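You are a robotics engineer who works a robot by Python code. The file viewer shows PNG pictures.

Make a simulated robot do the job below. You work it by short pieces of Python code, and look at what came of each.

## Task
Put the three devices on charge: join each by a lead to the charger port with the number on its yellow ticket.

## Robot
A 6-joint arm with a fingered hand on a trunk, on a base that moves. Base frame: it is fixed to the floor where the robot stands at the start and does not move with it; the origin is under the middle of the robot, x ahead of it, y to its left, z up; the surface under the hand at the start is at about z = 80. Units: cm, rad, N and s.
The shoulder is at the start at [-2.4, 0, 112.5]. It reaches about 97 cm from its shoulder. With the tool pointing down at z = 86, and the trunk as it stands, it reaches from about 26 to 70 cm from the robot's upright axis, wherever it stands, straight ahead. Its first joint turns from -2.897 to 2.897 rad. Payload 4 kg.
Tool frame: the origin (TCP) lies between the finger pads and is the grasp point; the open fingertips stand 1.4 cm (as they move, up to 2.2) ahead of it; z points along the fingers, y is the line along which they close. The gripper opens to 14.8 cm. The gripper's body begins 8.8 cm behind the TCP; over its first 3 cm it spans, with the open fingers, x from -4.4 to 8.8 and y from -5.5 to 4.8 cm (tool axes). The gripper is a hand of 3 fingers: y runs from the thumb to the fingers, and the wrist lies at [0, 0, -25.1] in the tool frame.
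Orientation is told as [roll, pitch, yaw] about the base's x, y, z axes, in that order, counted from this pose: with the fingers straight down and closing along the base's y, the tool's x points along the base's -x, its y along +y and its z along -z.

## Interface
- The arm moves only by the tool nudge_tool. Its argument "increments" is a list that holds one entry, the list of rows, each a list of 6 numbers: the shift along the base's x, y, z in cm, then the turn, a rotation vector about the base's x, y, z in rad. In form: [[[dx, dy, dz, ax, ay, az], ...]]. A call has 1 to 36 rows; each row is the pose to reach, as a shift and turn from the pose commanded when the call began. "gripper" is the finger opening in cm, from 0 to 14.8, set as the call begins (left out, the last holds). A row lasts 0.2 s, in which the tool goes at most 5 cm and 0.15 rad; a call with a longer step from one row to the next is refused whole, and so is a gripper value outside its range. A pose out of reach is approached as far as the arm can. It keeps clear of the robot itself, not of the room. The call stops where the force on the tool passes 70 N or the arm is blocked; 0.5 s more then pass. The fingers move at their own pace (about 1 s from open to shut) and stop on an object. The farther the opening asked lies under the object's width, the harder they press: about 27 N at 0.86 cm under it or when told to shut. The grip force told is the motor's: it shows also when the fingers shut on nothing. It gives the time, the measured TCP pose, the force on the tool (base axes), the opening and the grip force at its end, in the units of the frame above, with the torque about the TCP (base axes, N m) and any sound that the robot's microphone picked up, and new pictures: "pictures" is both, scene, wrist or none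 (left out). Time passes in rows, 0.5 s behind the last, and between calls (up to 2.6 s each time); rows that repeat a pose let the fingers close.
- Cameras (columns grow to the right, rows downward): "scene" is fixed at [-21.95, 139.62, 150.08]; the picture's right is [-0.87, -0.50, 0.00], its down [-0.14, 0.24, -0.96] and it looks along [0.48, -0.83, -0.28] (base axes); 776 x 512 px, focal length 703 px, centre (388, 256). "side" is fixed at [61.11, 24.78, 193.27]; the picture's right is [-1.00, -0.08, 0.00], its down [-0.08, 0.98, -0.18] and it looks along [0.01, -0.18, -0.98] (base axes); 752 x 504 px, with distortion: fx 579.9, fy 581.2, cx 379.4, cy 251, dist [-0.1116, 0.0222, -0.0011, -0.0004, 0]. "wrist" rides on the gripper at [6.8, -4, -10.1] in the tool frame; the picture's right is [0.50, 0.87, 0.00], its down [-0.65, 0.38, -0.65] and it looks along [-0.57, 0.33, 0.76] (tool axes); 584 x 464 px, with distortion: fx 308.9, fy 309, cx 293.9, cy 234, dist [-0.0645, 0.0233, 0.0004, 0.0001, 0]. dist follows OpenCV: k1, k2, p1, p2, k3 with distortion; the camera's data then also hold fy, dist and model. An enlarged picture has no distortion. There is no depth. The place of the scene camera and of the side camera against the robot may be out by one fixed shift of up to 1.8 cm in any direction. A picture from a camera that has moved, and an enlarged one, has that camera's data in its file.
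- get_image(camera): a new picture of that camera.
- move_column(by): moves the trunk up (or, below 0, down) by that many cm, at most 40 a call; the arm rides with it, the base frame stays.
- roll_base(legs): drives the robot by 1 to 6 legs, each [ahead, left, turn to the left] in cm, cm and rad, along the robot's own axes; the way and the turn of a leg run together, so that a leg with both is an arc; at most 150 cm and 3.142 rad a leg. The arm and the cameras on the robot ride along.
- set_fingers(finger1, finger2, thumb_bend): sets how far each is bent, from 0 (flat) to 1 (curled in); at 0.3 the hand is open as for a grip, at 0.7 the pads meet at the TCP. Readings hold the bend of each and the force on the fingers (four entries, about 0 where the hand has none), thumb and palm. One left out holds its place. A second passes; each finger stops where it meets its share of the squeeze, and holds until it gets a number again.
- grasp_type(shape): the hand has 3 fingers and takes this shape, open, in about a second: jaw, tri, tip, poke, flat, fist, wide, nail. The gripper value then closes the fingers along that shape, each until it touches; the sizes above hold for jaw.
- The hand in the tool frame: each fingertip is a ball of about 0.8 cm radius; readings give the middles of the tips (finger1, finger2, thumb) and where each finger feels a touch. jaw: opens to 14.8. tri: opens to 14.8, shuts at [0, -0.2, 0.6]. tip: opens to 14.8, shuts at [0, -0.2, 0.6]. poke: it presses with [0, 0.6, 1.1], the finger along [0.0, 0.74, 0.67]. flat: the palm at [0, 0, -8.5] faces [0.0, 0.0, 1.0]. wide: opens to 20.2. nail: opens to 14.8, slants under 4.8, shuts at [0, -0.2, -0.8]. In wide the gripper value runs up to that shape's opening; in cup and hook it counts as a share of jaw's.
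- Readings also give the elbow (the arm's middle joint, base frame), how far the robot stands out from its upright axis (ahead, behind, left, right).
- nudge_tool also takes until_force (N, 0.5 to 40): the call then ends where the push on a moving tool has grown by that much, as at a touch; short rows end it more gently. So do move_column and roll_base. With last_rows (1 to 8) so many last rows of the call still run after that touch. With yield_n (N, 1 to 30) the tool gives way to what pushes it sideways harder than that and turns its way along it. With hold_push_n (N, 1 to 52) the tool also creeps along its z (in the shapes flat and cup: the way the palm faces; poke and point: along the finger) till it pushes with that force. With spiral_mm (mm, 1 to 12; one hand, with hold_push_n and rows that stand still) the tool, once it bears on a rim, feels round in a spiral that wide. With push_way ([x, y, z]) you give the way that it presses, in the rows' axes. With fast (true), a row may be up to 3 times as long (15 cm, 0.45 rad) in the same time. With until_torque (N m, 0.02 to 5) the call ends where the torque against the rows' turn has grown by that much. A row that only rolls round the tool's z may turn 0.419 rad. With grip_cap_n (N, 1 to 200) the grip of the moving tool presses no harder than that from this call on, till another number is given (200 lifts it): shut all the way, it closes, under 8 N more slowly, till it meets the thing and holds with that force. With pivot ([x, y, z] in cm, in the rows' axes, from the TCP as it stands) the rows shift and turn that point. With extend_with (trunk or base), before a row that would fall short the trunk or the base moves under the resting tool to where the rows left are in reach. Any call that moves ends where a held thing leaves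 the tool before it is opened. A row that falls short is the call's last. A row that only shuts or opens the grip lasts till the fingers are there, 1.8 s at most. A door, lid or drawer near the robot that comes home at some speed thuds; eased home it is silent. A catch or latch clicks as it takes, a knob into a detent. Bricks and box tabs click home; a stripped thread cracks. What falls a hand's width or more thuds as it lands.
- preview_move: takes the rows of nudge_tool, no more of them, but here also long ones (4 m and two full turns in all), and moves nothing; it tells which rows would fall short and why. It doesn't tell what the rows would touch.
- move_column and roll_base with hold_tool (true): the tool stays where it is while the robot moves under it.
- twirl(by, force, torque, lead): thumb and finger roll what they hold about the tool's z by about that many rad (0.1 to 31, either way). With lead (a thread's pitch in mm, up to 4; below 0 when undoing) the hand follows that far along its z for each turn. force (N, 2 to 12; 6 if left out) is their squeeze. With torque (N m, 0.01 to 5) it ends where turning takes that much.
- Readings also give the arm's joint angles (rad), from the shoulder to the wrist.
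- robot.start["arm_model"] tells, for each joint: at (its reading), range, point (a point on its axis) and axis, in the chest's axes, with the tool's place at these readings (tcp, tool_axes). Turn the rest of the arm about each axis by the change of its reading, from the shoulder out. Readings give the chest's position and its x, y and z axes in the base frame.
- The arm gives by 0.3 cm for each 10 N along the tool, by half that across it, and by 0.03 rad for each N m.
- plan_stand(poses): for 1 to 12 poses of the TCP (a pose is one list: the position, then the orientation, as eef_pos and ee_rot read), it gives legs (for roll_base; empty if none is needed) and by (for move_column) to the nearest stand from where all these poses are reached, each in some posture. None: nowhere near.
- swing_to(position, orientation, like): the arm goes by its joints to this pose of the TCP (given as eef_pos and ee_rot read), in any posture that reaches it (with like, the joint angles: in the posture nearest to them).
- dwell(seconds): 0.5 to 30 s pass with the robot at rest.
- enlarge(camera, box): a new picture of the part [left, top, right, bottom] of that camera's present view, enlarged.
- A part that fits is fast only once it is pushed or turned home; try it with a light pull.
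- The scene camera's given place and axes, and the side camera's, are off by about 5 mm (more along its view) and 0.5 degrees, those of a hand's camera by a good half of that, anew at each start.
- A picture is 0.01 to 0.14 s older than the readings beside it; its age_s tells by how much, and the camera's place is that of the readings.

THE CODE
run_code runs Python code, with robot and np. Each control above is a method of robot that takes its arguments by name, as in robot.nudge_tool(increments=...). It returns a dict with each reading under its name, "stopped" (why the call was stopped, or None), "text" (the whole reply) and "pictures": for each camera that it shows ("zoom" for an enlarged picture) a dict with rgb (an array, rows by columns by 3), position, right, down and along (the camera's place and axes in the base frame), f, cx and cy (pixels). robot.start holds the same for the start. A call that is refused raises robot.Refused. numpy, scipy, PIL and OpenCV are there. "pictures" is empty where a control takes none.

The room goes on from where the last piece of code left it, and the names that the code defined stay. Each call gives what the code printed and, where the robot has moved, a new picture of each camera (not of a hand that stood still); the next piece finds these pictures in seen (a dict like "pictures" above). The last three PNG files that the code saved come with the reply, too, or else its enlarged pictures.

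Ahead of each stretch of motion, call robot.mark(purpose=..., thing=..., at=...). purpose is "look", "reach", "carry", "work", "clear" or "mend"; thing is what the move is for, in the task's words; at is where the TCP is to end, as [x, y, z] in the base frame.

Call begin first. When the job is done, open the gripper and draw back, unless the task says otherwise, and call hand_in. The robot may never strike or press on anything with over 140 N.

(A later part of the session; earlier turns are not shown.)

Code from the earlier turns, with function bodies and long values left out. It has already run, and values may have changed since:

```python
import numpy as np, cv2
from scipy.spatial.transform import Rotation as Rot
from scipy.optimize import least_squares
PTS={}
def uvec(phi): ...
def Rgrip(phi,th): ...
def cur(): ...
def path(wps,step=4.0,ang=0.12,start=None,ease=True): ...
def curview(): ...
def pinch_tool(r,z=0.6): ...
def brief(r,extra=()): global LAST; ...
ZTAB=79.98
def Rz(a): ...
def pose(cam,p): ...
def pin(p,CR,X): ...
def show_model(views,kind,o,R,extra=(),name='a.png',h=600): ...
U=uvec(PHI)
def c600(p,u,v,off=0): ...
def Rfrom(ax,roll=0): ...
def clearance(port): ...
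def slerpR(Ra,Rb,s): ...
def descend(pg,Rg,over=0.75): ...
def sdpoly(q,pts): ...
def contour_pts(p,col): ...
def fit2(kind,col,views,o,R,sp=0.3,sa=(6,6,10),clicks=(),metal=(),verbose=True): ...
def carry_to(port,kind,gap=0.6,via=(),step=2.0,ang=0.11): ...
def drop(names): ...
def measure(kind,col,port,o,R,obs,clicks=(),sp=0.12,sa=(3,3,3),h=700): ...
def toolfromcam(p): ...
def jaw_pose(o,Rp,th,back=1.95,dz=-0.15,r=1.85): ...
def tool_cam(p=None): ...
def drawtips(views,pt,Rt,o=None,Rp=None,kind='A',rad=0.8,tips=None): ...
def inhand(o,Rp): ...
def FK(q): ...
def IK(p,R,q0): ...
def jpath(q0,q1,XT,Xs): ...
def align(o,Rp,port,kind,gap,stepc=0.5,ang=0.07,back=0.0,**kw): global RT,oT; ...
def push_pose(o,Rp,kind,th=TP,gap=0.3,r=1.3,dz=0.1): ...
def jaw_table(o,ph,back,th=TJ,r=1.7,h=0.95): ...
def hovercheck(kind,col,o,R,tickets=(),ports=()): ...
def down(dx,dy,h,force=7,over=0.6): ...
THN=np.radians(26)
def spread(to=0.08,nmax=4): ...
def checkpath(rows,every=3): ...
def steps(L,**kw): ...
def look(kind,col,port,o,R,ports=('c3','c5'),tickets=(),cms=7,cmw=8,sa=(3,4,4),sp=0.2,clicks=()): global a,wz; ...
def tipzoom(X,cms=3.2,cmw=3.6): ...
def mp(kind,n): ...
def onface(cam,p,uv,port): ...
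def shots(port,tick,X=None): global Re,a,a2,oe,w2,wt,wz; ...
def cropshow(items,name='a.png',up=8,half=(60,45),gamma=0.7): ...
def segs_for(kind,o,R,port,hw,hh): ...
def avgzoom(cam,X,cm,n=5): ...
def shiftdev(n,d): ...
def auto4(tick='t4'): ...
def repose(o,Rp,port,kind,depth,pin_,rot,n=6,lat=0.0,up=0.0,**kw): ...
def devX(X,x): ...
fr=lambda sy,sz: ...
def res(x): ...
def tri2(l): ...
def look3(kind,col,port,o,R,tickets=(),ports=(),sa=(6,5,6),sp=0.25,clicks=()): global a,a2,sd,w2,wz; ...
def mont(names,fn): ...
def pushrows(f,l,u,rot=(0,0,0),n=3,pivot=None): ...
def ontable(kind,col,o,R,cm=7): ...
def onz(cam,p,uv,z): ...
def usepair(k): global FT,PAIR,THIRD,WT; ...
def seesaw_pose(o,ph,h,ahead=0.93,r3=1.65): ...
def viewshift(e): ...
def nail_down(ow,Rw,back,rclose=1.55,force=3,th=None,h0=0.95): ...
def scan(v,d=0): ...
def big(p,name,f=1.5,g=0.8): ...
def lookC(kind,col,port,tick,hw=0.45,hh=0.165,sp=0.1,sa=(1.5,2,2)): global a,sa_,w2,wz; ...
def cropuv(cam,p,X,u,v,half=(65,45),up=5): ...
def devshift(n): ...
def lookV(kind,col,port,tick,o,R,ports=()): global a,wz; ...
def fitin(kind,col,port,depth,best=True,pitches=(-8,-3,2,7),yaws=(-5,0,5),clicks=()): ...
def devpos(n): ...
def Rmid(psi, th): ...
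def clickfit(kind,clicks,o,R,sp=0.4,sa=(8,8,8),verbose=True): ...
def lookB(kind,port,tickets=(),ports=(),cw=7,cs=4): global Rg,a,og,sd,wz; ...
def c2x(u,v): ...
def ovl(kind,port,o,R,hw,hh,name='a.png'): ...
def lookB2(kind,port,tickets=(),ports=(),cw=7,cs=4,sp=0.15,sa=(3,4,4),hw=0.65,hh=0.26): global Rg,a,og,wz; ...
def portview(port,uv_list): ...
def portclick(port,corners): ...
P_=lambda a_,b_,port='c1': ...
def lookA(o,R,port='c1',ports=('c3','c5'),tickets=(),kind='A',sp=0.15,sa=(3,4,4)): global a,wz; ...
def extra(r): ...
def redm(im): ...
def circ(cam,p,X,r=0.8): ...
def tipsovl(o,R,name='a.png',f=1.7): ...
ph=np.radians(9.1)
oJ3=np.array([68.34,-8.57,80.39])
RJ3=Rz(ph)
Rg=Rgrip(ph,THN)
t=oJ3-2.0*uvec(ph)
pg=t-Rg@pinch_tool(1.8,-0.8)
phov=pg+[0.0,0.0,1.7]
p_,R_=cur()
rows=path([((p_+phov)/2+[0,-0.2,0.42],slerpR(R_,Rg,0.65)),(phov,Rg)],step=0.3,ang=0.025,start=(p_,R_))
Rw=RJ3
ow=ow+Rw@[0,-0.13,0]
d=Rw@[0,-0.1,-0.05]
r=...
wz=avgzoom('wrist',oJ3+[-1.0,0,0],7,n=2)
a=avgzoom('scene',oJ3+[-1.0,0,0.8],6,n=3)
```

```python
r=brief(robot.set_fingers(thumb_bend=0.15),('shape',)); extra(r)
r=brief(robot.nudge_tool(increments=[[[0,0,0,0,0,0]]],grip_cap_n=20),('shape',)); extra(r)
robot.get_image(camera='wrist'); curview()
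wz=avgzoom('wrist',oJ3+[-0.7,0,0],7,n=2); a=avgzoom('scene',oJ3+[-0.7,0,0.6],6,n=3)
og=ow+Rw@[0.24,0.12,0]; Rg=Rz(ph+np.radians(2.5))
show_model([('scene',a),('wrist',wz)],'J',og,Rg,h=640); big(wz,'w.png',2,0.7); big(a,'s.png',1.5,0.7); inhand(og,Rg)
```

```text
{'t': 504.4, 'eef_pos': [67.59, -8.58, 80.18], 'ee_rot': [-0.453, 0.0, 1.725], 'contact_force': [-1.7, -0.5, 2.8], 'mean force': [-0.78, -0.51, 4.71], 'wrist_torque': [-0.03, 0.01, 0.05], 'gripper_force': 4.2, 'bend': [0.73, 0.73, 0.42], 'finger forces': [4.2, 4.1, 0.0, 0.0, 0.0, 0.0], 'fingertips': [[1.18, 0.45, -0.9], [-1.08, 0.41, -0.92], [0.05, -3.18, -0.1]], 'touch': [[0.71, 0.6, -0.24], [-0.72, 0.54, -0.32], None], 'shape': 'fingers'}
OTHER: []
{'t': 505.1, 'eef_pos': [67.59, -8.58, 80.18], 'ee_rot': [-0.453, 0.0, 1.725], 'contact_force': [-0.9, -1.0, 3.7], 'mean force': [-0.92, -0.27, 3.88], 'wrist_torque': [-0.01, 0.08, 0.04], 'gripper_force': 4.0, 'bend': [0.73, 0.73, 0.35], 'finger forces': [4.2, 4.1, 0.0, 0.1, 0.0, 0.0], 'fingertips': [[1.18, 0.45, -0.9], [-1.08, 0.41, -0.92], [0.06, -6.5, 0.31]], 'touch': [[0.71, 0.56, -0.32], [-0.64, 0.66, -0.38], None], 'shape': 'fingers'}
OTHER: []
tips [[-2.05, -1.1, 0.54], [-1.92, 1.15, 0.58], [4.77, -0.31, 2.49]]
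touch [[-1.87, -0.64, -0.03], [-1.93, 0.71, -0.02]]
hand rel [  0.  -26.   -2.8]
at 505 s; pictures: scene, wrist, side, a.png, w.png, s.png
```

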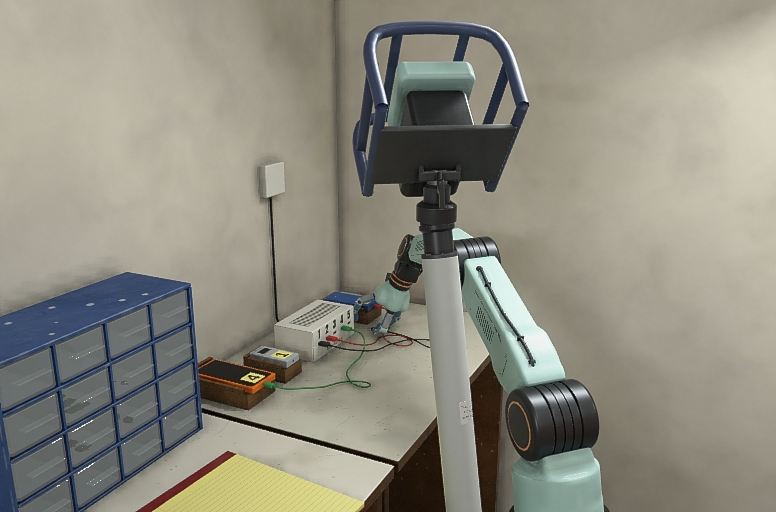

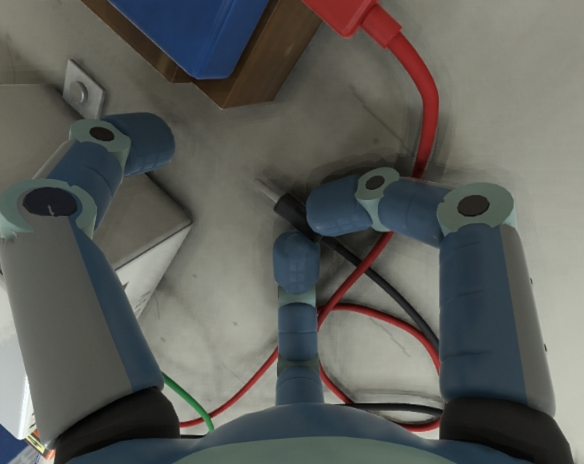

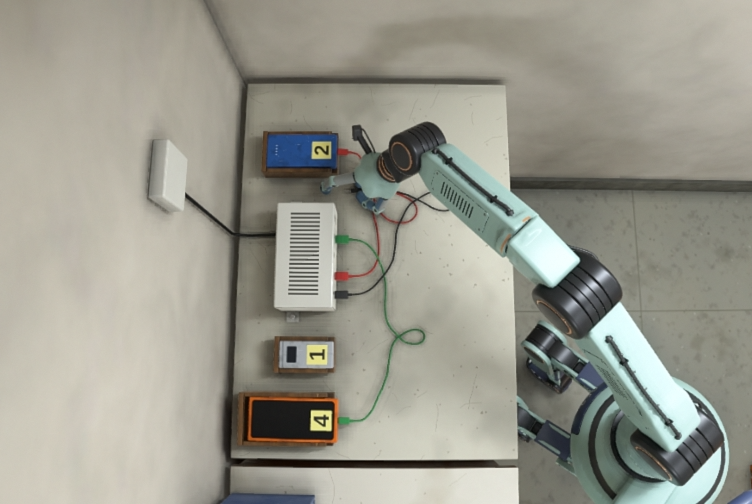

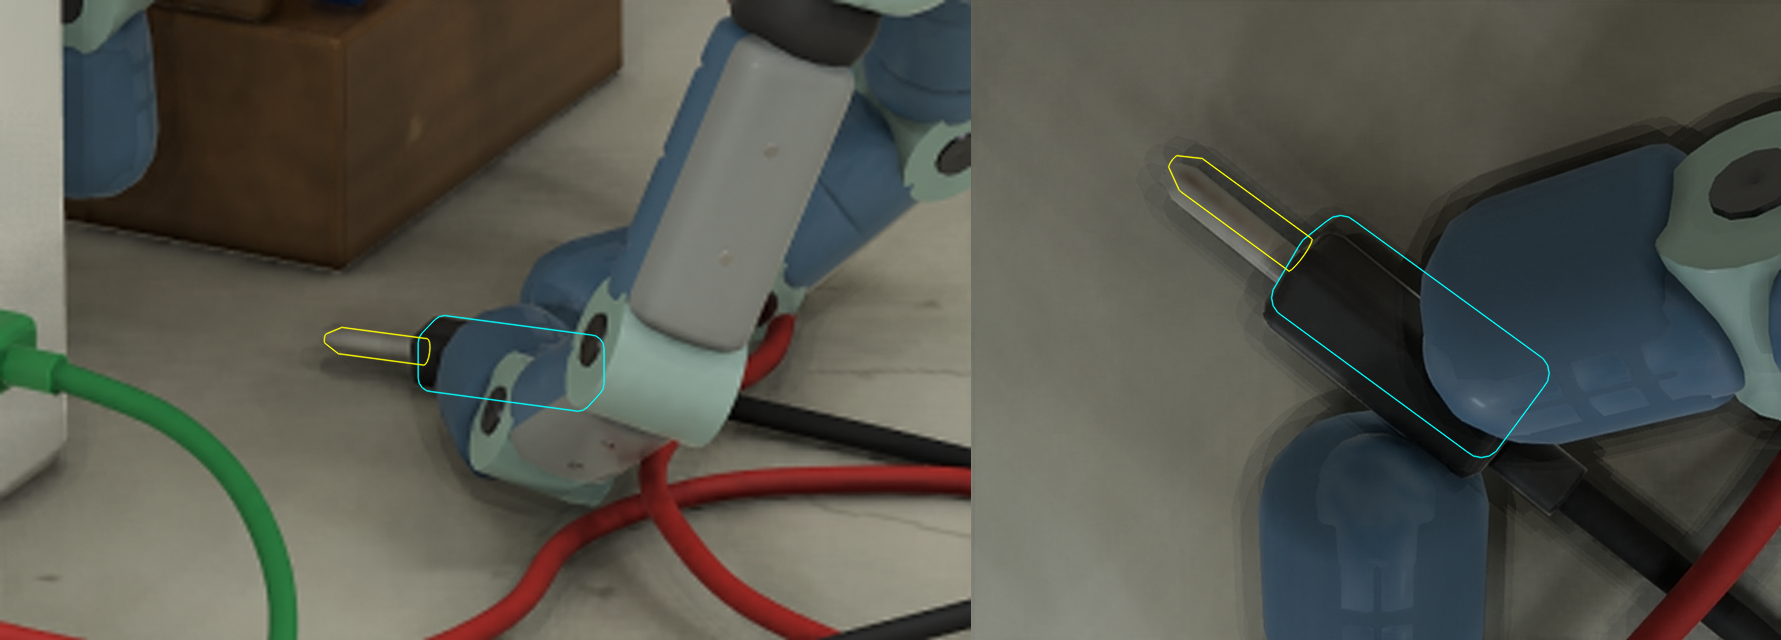

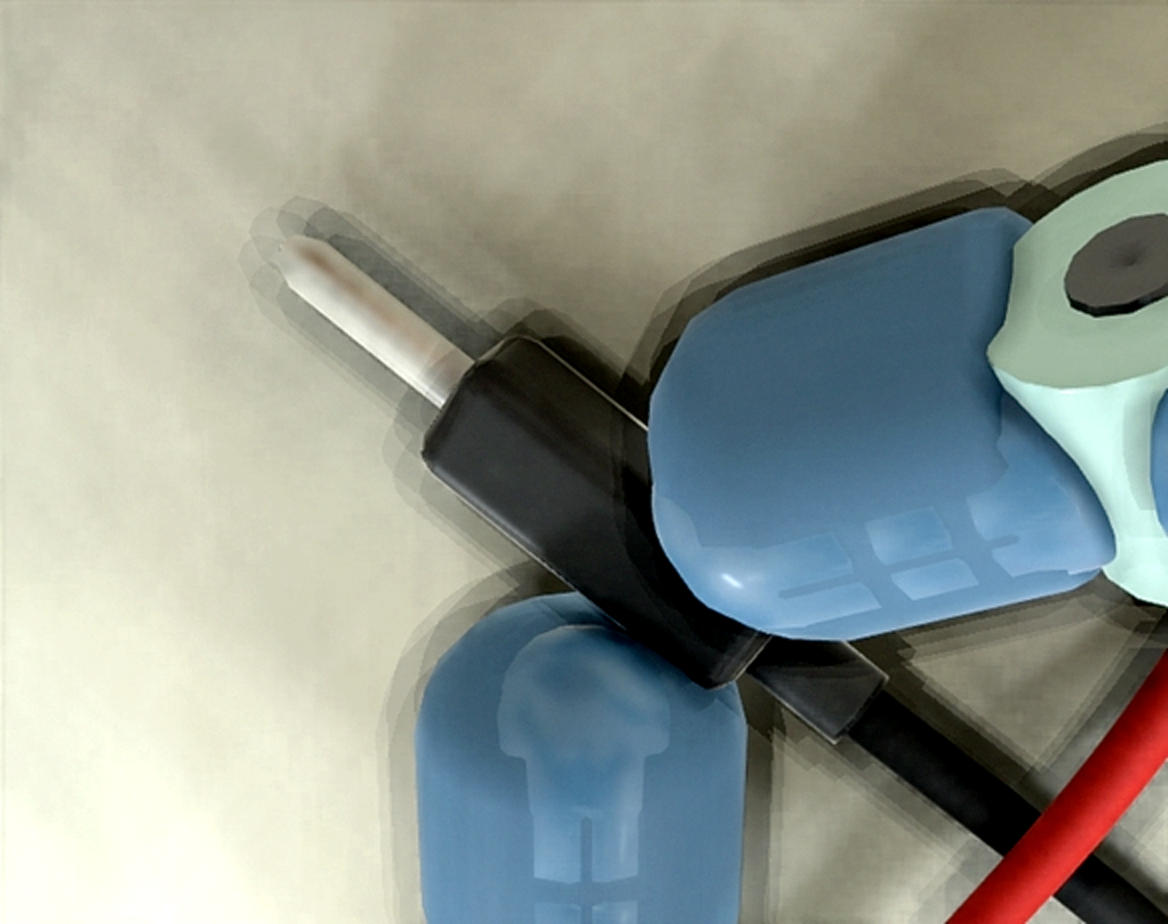

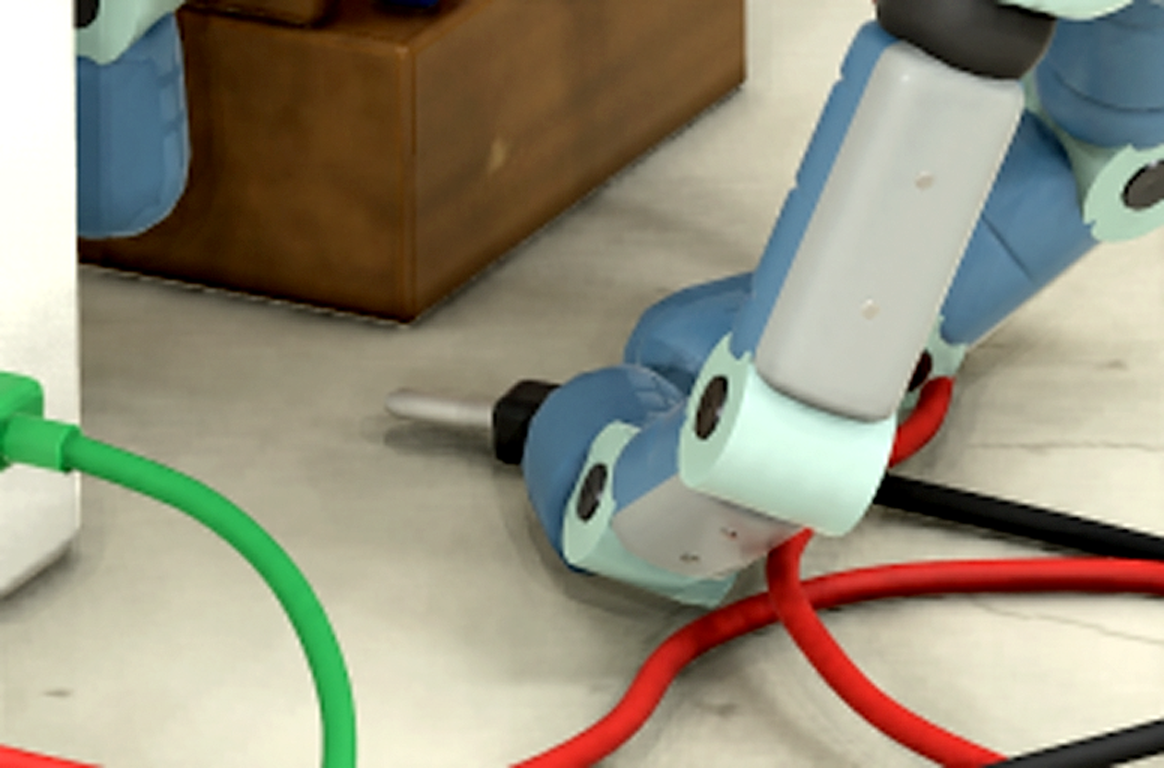

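```python
r=brief(robot.set_fingers(finger1=0.77,finger2=0.77,thumb_bend=0.05),('shape',)); extra(r)
robot.get_image(camera='wrist'); curview()
wz=avgzoom('wrist',oJ3+[-0.7,0,0],7,n=2); a=avgzoom('scene',oJ3+[-0.7,0,0.6],6,n=3)
show_model([('scene',a),('wrist',wz)],'J',og,Rg,h=640); big(wz,'w.png',2,0.7); big(a,'s.png',1.5,0.7); inhand(og,Rg)
```

```text
{'t': 506.0, 'eef_pos': [67.43, -8.47, 80.68], 'ee_rot': [-0.455, 0.0, 1.725], 'contact_force': [-3.9, 2.6, 10.9], 'mean force': [-2.75, 0.67, 8.28], 'wrist_torque': [0.08, 0.13, 0.0], 'gripper_force': 11.1, 'bend': [0.72, 0.73, 0.12], 'finger forces': [7.6, 14.5, 0.0, 0.1, 0.0, 0.0], 'fingertips': [[1.13, 0.45, -0.5], [-0.86, 0.36, -0.47], [-0.02, -10.87, -1.17]], 'touch': [[0.6, 0.5, -0.08], [-0.64, 0.65, 0.1], None], 'shape': 'fingers'}
OTHER: []
tips [[-1.9, -0.91, 0.49], [-1.71, 1.07, 0.5], [8.01, -0.24, 6.07]]
touch [[-1.74, -0.39, 0.09], [-1.73, 0.85, -0.14]]
hand rel [ -0.  -26.1  -2.8]
at 506 s; pictures: scene, wrist, side, a.png, w.png, s.png
```

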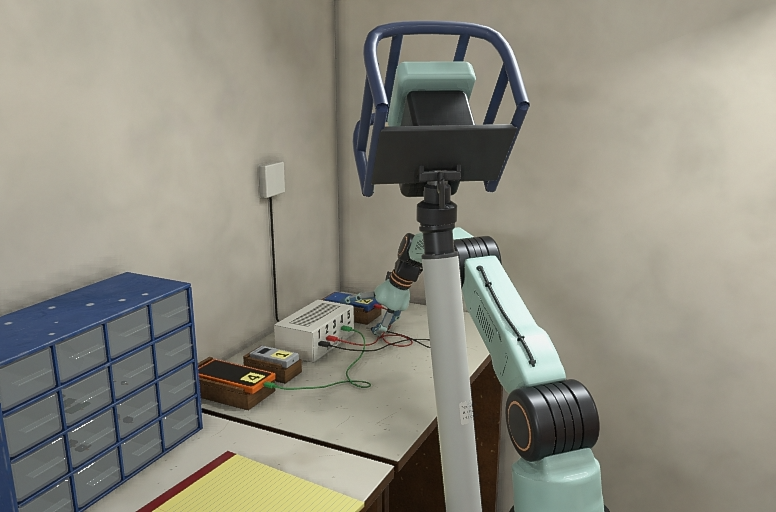

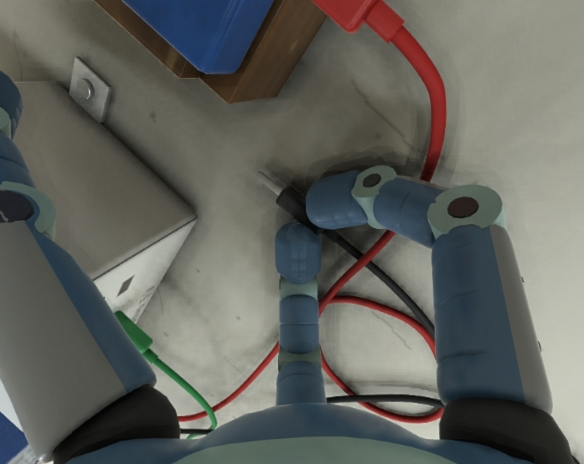

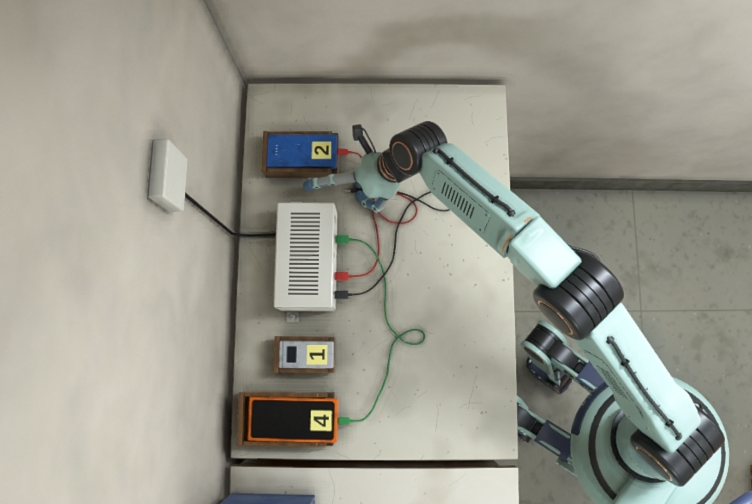

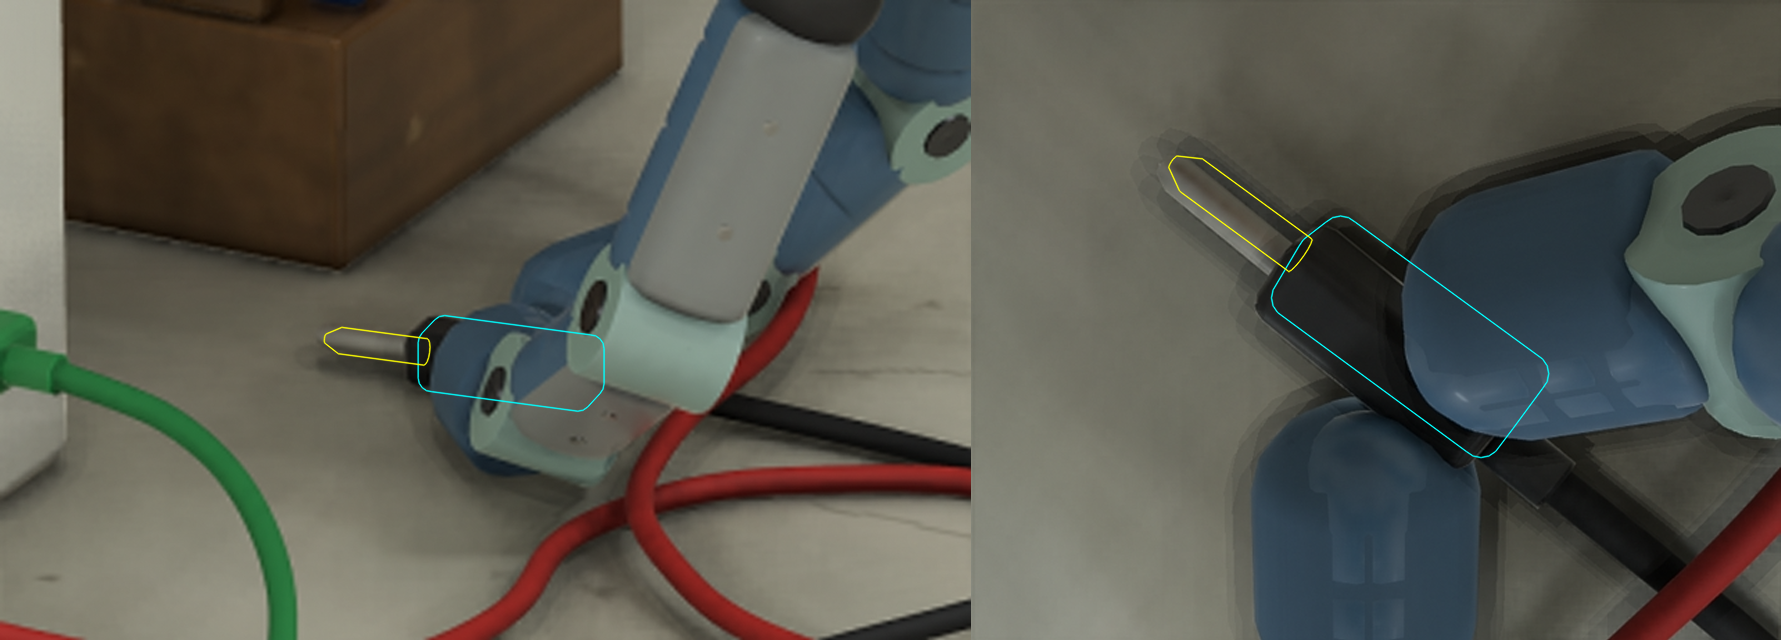

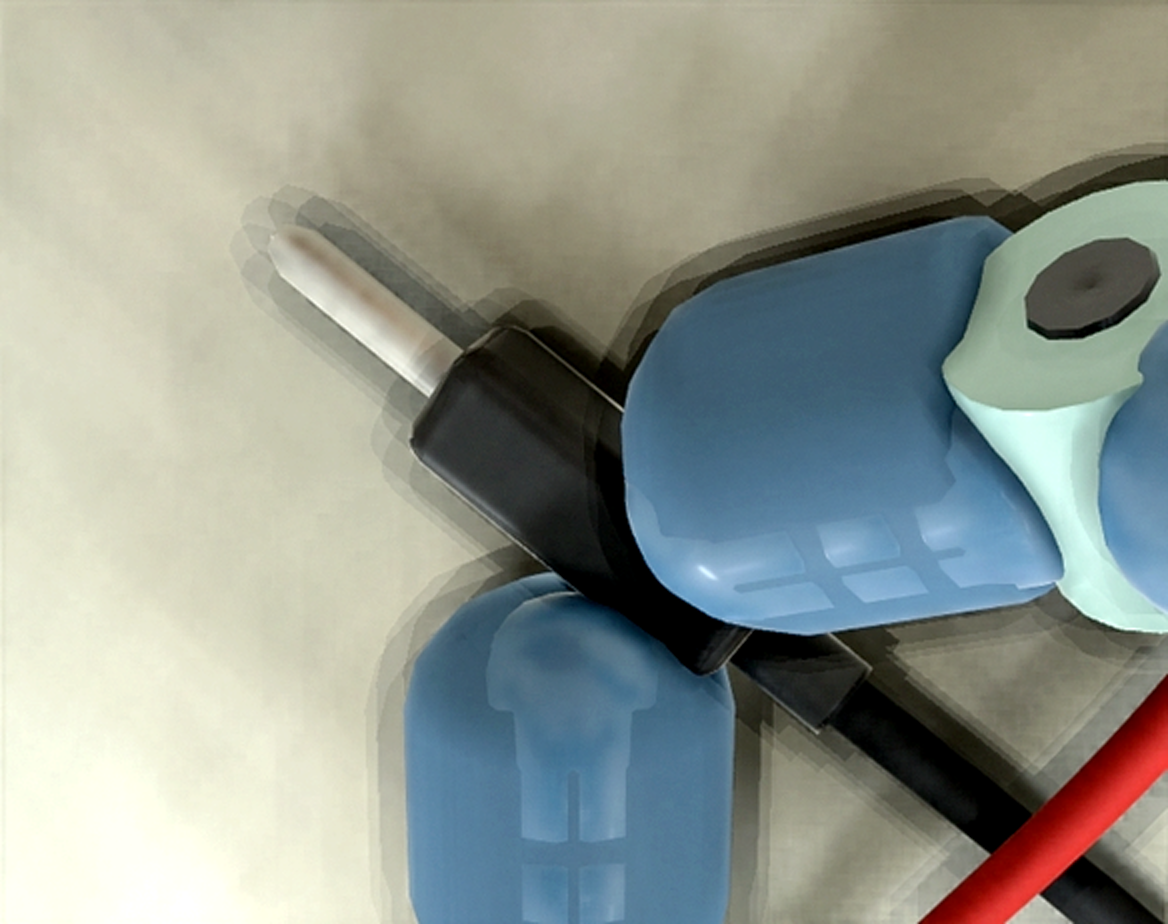

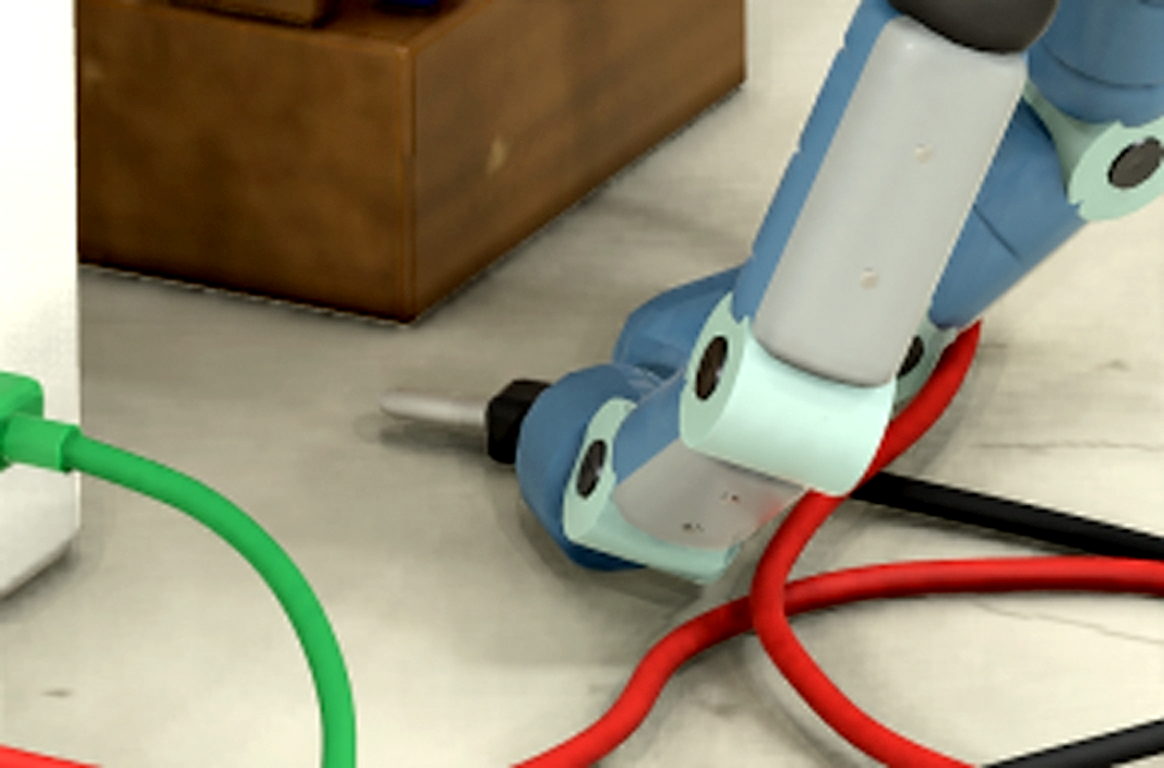

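```python
robot.mark(purpose="carry",thing="black lead's round plug",at=[float(v) for v in PTS['d1']-1.2*U+[0,0,0.1]])
r=steps([(-0.04,0,0.12),(-0.08,0,0.26),(-0.12,0.03,0.42),(-0.16,0.05,0.6),(-0.22,0.08,0.85),(-0.3,0.12,1.15),(-0.4,0.18,1.5),(-0.45,0.2,1.7)]); extra(r)
robot.get_image(camera='wrist'); curview()
og2=og+[-0.3,0.2,1.2]
wz=avgzoom('wrist',og2+[-0.7,0,0],7,n=2); a=avgzoom('scene',og2+[-0.7,0,0.0],6,n=3)
big(wz,'w.png',2,0.7); big(a,'s.png',1.5,0.7)
```

```text
{'t': 508.0, 'eef_pos': [67.11, -8.46, 81.75], 'ee_rot': [-0.455, 0.0, 1.725], 'contact_force': [-1.4, 0.5, 0.4], 'wrist_torque': [0.03, 0.02, 0.0], 'gripper_force': 5.5, 'bend': [0.72, 0.72, 0.12], 'finger forces': [5.4, 5.9, 0.0, 0.0, 0.1, 0.1], 'fingertips': [[1.05, 0.51, -0.47], [-1.03, 0.48, -0.28], [-0.02, -10.87, -1.17]], 'touch': [[0.41, 0.61, 0.08], [-0.41, 0.62, -0.15], None]}
OTHER: []
at 508 s; pictures: scene, wrist, side, w.png, s.png
```

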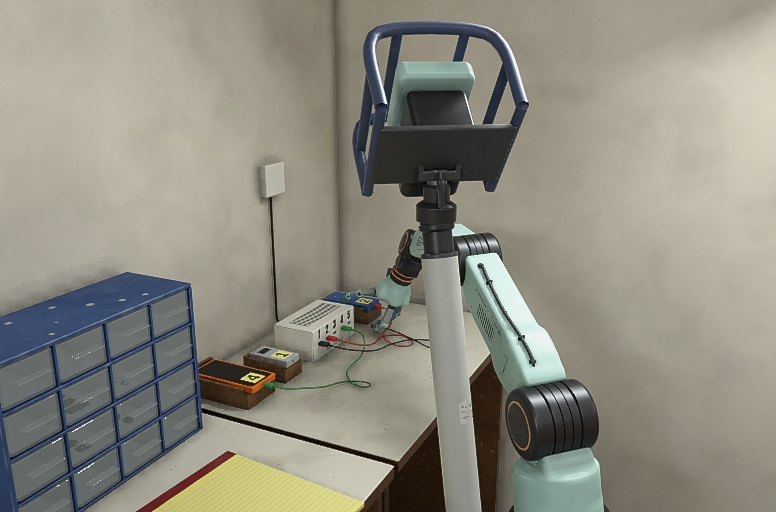

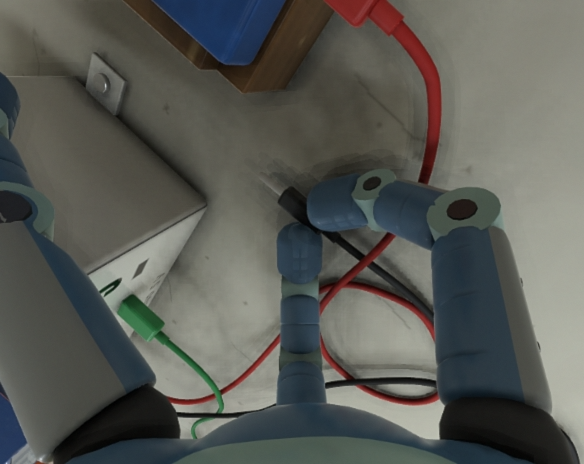

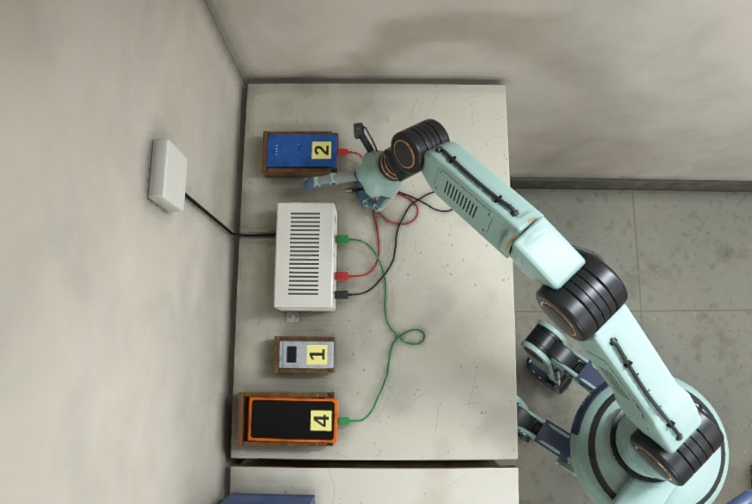

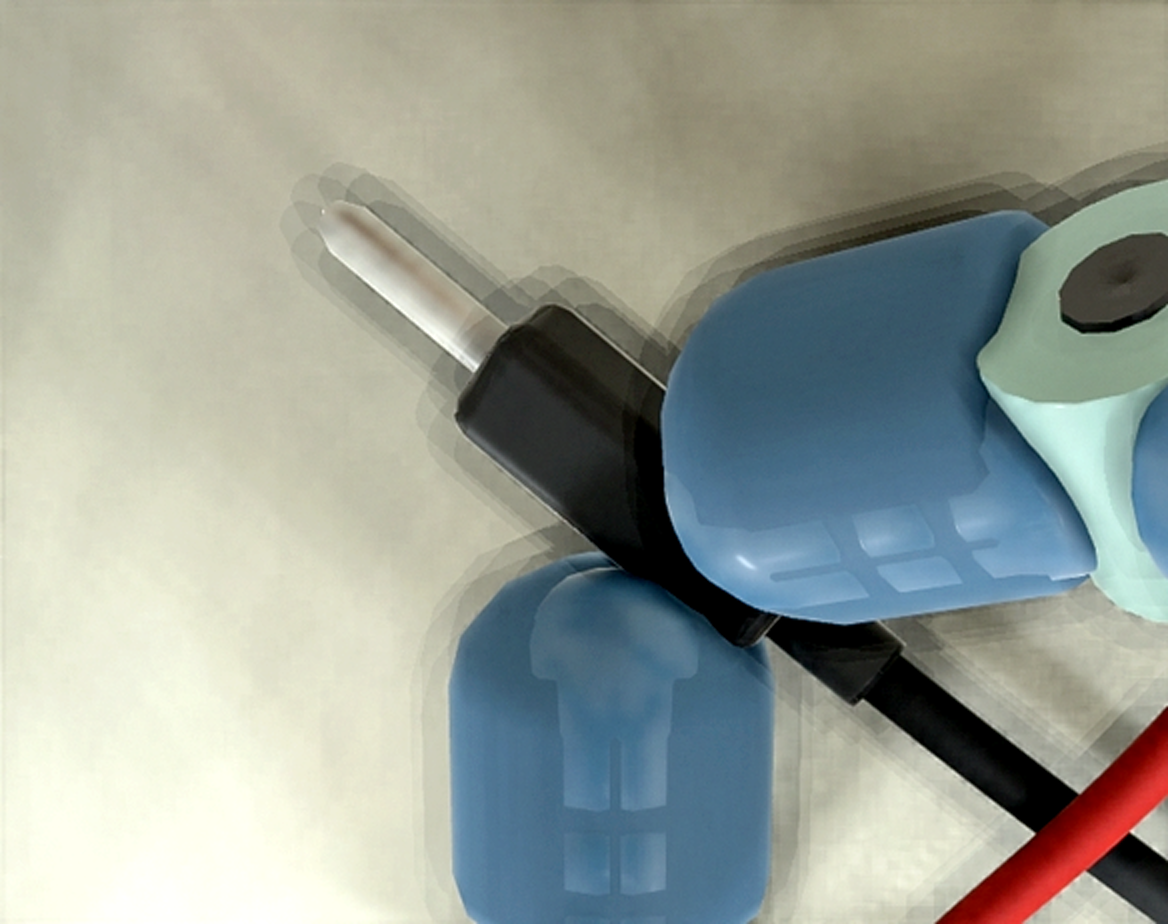

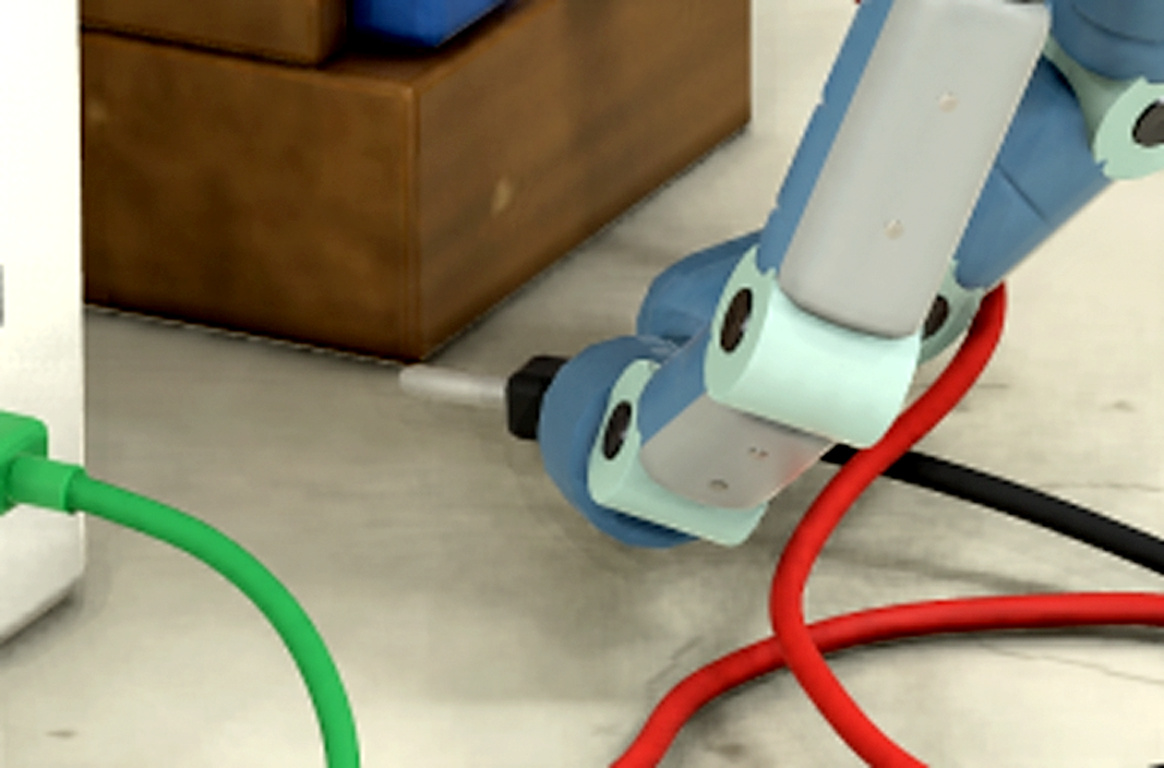

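```python
def uv(x,y,f): return np.array([(x+0.5)/f-0.5,(y+0.5)/f-0.5])
clk=[('scene',a,(1.4,0,0),uv(401,378,1.5)),('wrist',wz,(1.4,0,0),uv(326,214,2)),('wrist',wz,(-3.15,0,0),uv(878,674,2))]
oh,Rh_=clickfit('J',clk,og2,Rg,sp=0.4,sa=(3,6,6))
oh,Rh_=fit2('J','black',[('wrist',wz),('scene',a)],oh,Rh_,sp=0.08,sa=(12,3,3),clicks=clk[:2]); inhand(oh,Rh_)
show_model([('scene',a),('wrist',wz)],'J',oh,Rh_,h=640)
```

```text
clickfit o [68.358 -8.1   81.112] rpy [ 0.6 -7.9  2.9] res [-0.03 -0.01  0.02  0.    0.01  0.  ]
plug o [68.369 -8.107 81.104] rpy [ 7.3 -8.2  3. ] sd [0.01 0.04 0.06] [6.3 1.4 0.9] n,rms [(70, 0.03)] clk [-0.03 -0.01  0.02 -0.01]
tips [[-1.68, -1.28, 1.18], [-1.81, 0.76, 0.78], [8.77, 1.31, 5.08]]
touch [[-1.67, -0.7, 0.56], [-1.84, 0.12, 0.69]]
hand rel [ -6.7 -17.1   7.8]
at 508 s; pictures: a.png
```

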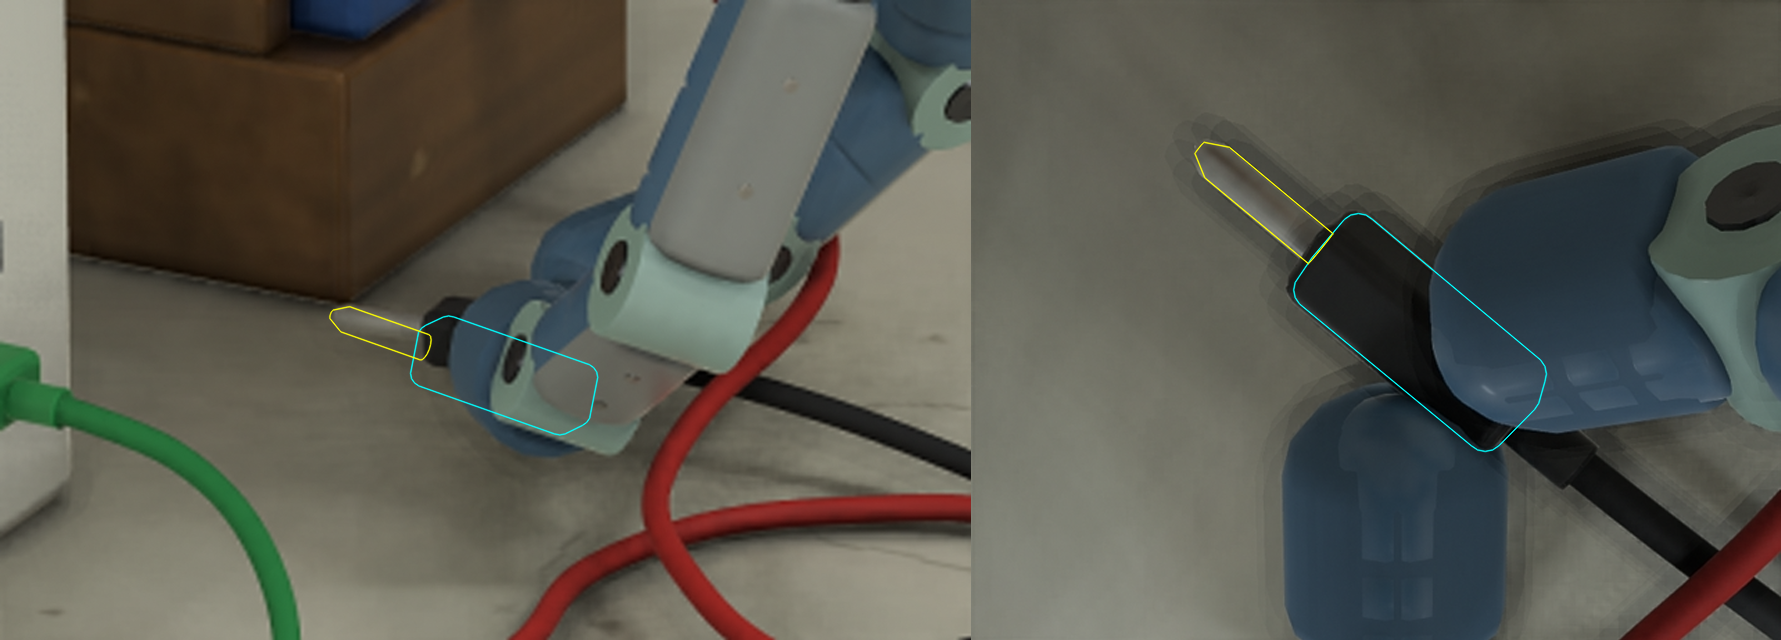

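```python
def jfit(pts,lines,o,R,sp=0.4,sa=(3,8,8),verbose=True):
    sig=np.r_[np.ones(3)*sp,np.radians(sa)]
    def mk(x): return o+R@x[:3],R@Rot.from_rotvec(x[3:]).as_matrix()
    def res(x):
        oo,RR=mk(x); out=[x/sig]
        for cam,p,X,uv_ in pts:
            q,d=pin(p,pose(cam,p),(oo+RR@np.array(X,float))[None]); out.append((q[0]-uv_)*d/p['f']/0.02)
        for cam,p,uv_ in lines:
            q,d=pin(p,pose(cam,p),np.array([oo+RR@[1.0,0,0],oo+RR@[-1.0,0,0]])); t=q[1]-q[0]; t/=np.linalg.norm(t)
            e=uv_-q[0]; out.append(np.atleast_1d((t[0]*e[1]-t[1]*e[0])*np.mean(d)/p['f']/0.012))
        return np.concatenate(out)
    so=least_squares(res,np.zeros(6),x_scale=sig); oo,RR=mk(so.x)
    if verbose: print('jfit o',np.round(oo,3),'rpy',np.round(Rot.from_matrix(RR).as_euler('xyz',degrees=True),1),'res',np.round(so.fun[6:]*0.016,2))
    return oo,RR
oh,Rh_=jfit(clk,[('scene',a,uv(425,381,1.5)),('scene',a,uv(500,393,1.5)),('wrist',wz,uv(488,345,2)),('scene',a,uv(835,452,1.5))],og2,Rg)
inhand(oh,Rh_); show_model([('scene',a),('wrist',wz)],'J',oh,Rh_,h=640)
```

```text
jfit o [68.398 -8.213 81.296] rpy [ 0.  -0.4  7. ] res [-0.05 -0.02 -0.   -0.03  0.05  0.04  0.   -0.01 -0.   -0.  ]
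tips [[-1.92, -1.18, 0.58], [-1.87, 0.9, 0.43], [7.99, 0.2, 6.15]]
touch [[-1.79, -0.54, 0.05], [-1.92, 0.28, 0.25]]
hand rel [ -0.  -25.7   1.8]
at 508 s; pictures: a.png
```

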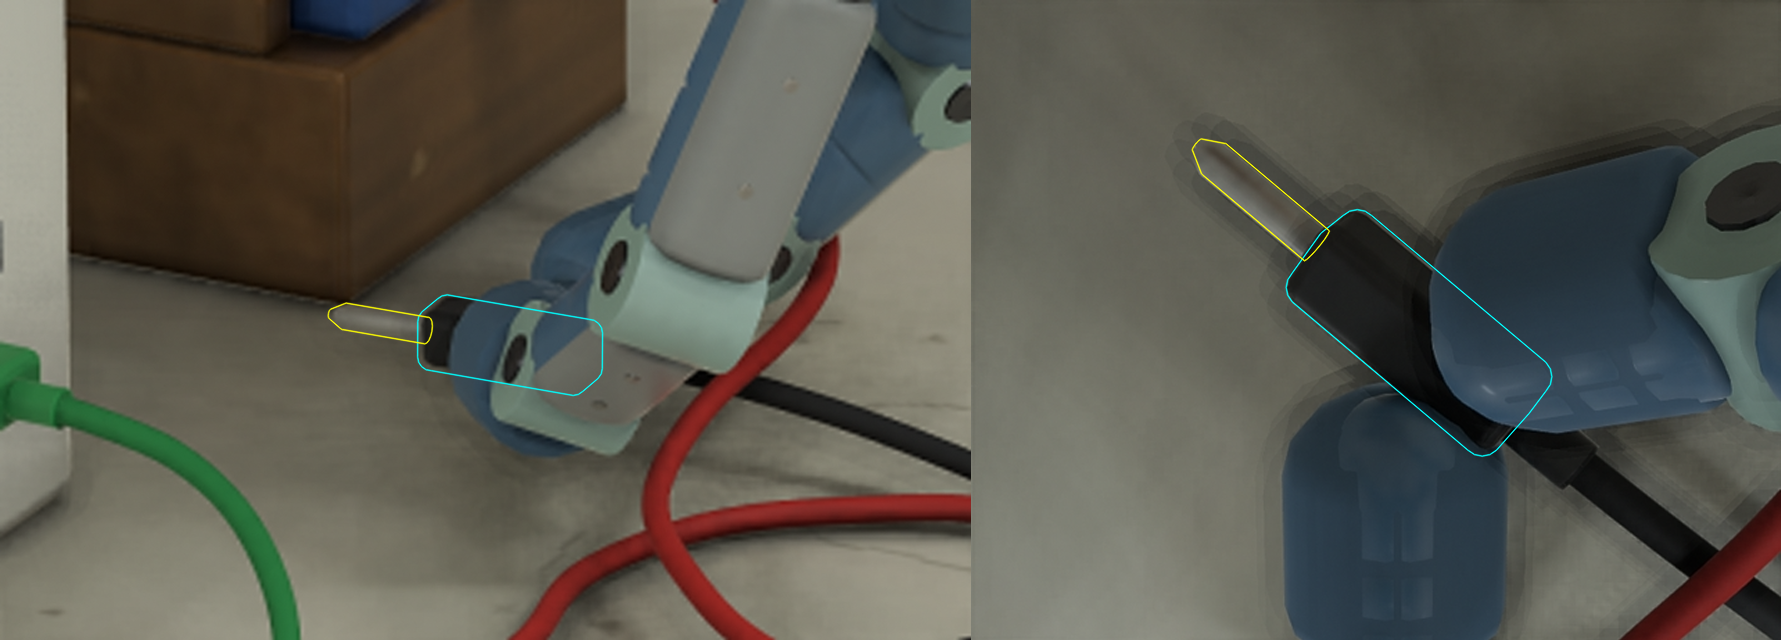

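```python
p_,R_=tool_cam(); oT=R_.T@(oh-p_); RT=R_.T@Rh_
r=brief(robot.set_fingers(finger1=0.82,finger2=0.82),('shape',)); extra(r)
robot.get_image(camera='wrist'); curview()
wz=avgzoom('wrist',og2+[-0.7,0,0],7,n=2); a=avgzoom('scene',og2+[-0.7,0,0.0],6,n=3)
big(wz,'w.png',2,0.7); big(a,'s.png',1.5,0.7); inhand(oh,Rh_)
```

```text
{'t': 508.9, 'eef_pos': [67.11, -8.46, 81.74], 'ee_rot': [-0.453, 0.0, 1.726], 'contact_force': [-0.2, 0.6, -0.4], 'mean force': [-0.17, -0.04, -0.18], 'wrist_torque': [0.02, 0.02, -0.01], 'gripper_force': 4.0, 'bend': [0.71, 0.72, 0.12], 'finger forces': [4.3, 4.7, 0.0, 0.1, 0.0, 0.1], 'fingertips': [[0.99, 0.4, -0.09], [-0.91, 0.33, -0.14], [-0.02, -10.87, -1.17]], 'touch': [[0.53, 0.54, 0.54], [-0.45, 0.44, 0.7], None], 'shape': 'fingers'}
OTHER: []
tips [[-1.68, -1.11, 0.28], [-1.7, 0.79, 0.35], [7.98, 0.21, 6.12]]
touch [[-1.55, -0.65, -0.35], [-1.43, 0.34, -0.45]]
hand rel [ -0.  -25.6   1.9]
at 510 s; pictures: scene, wrist, side, w.png, s.png
```

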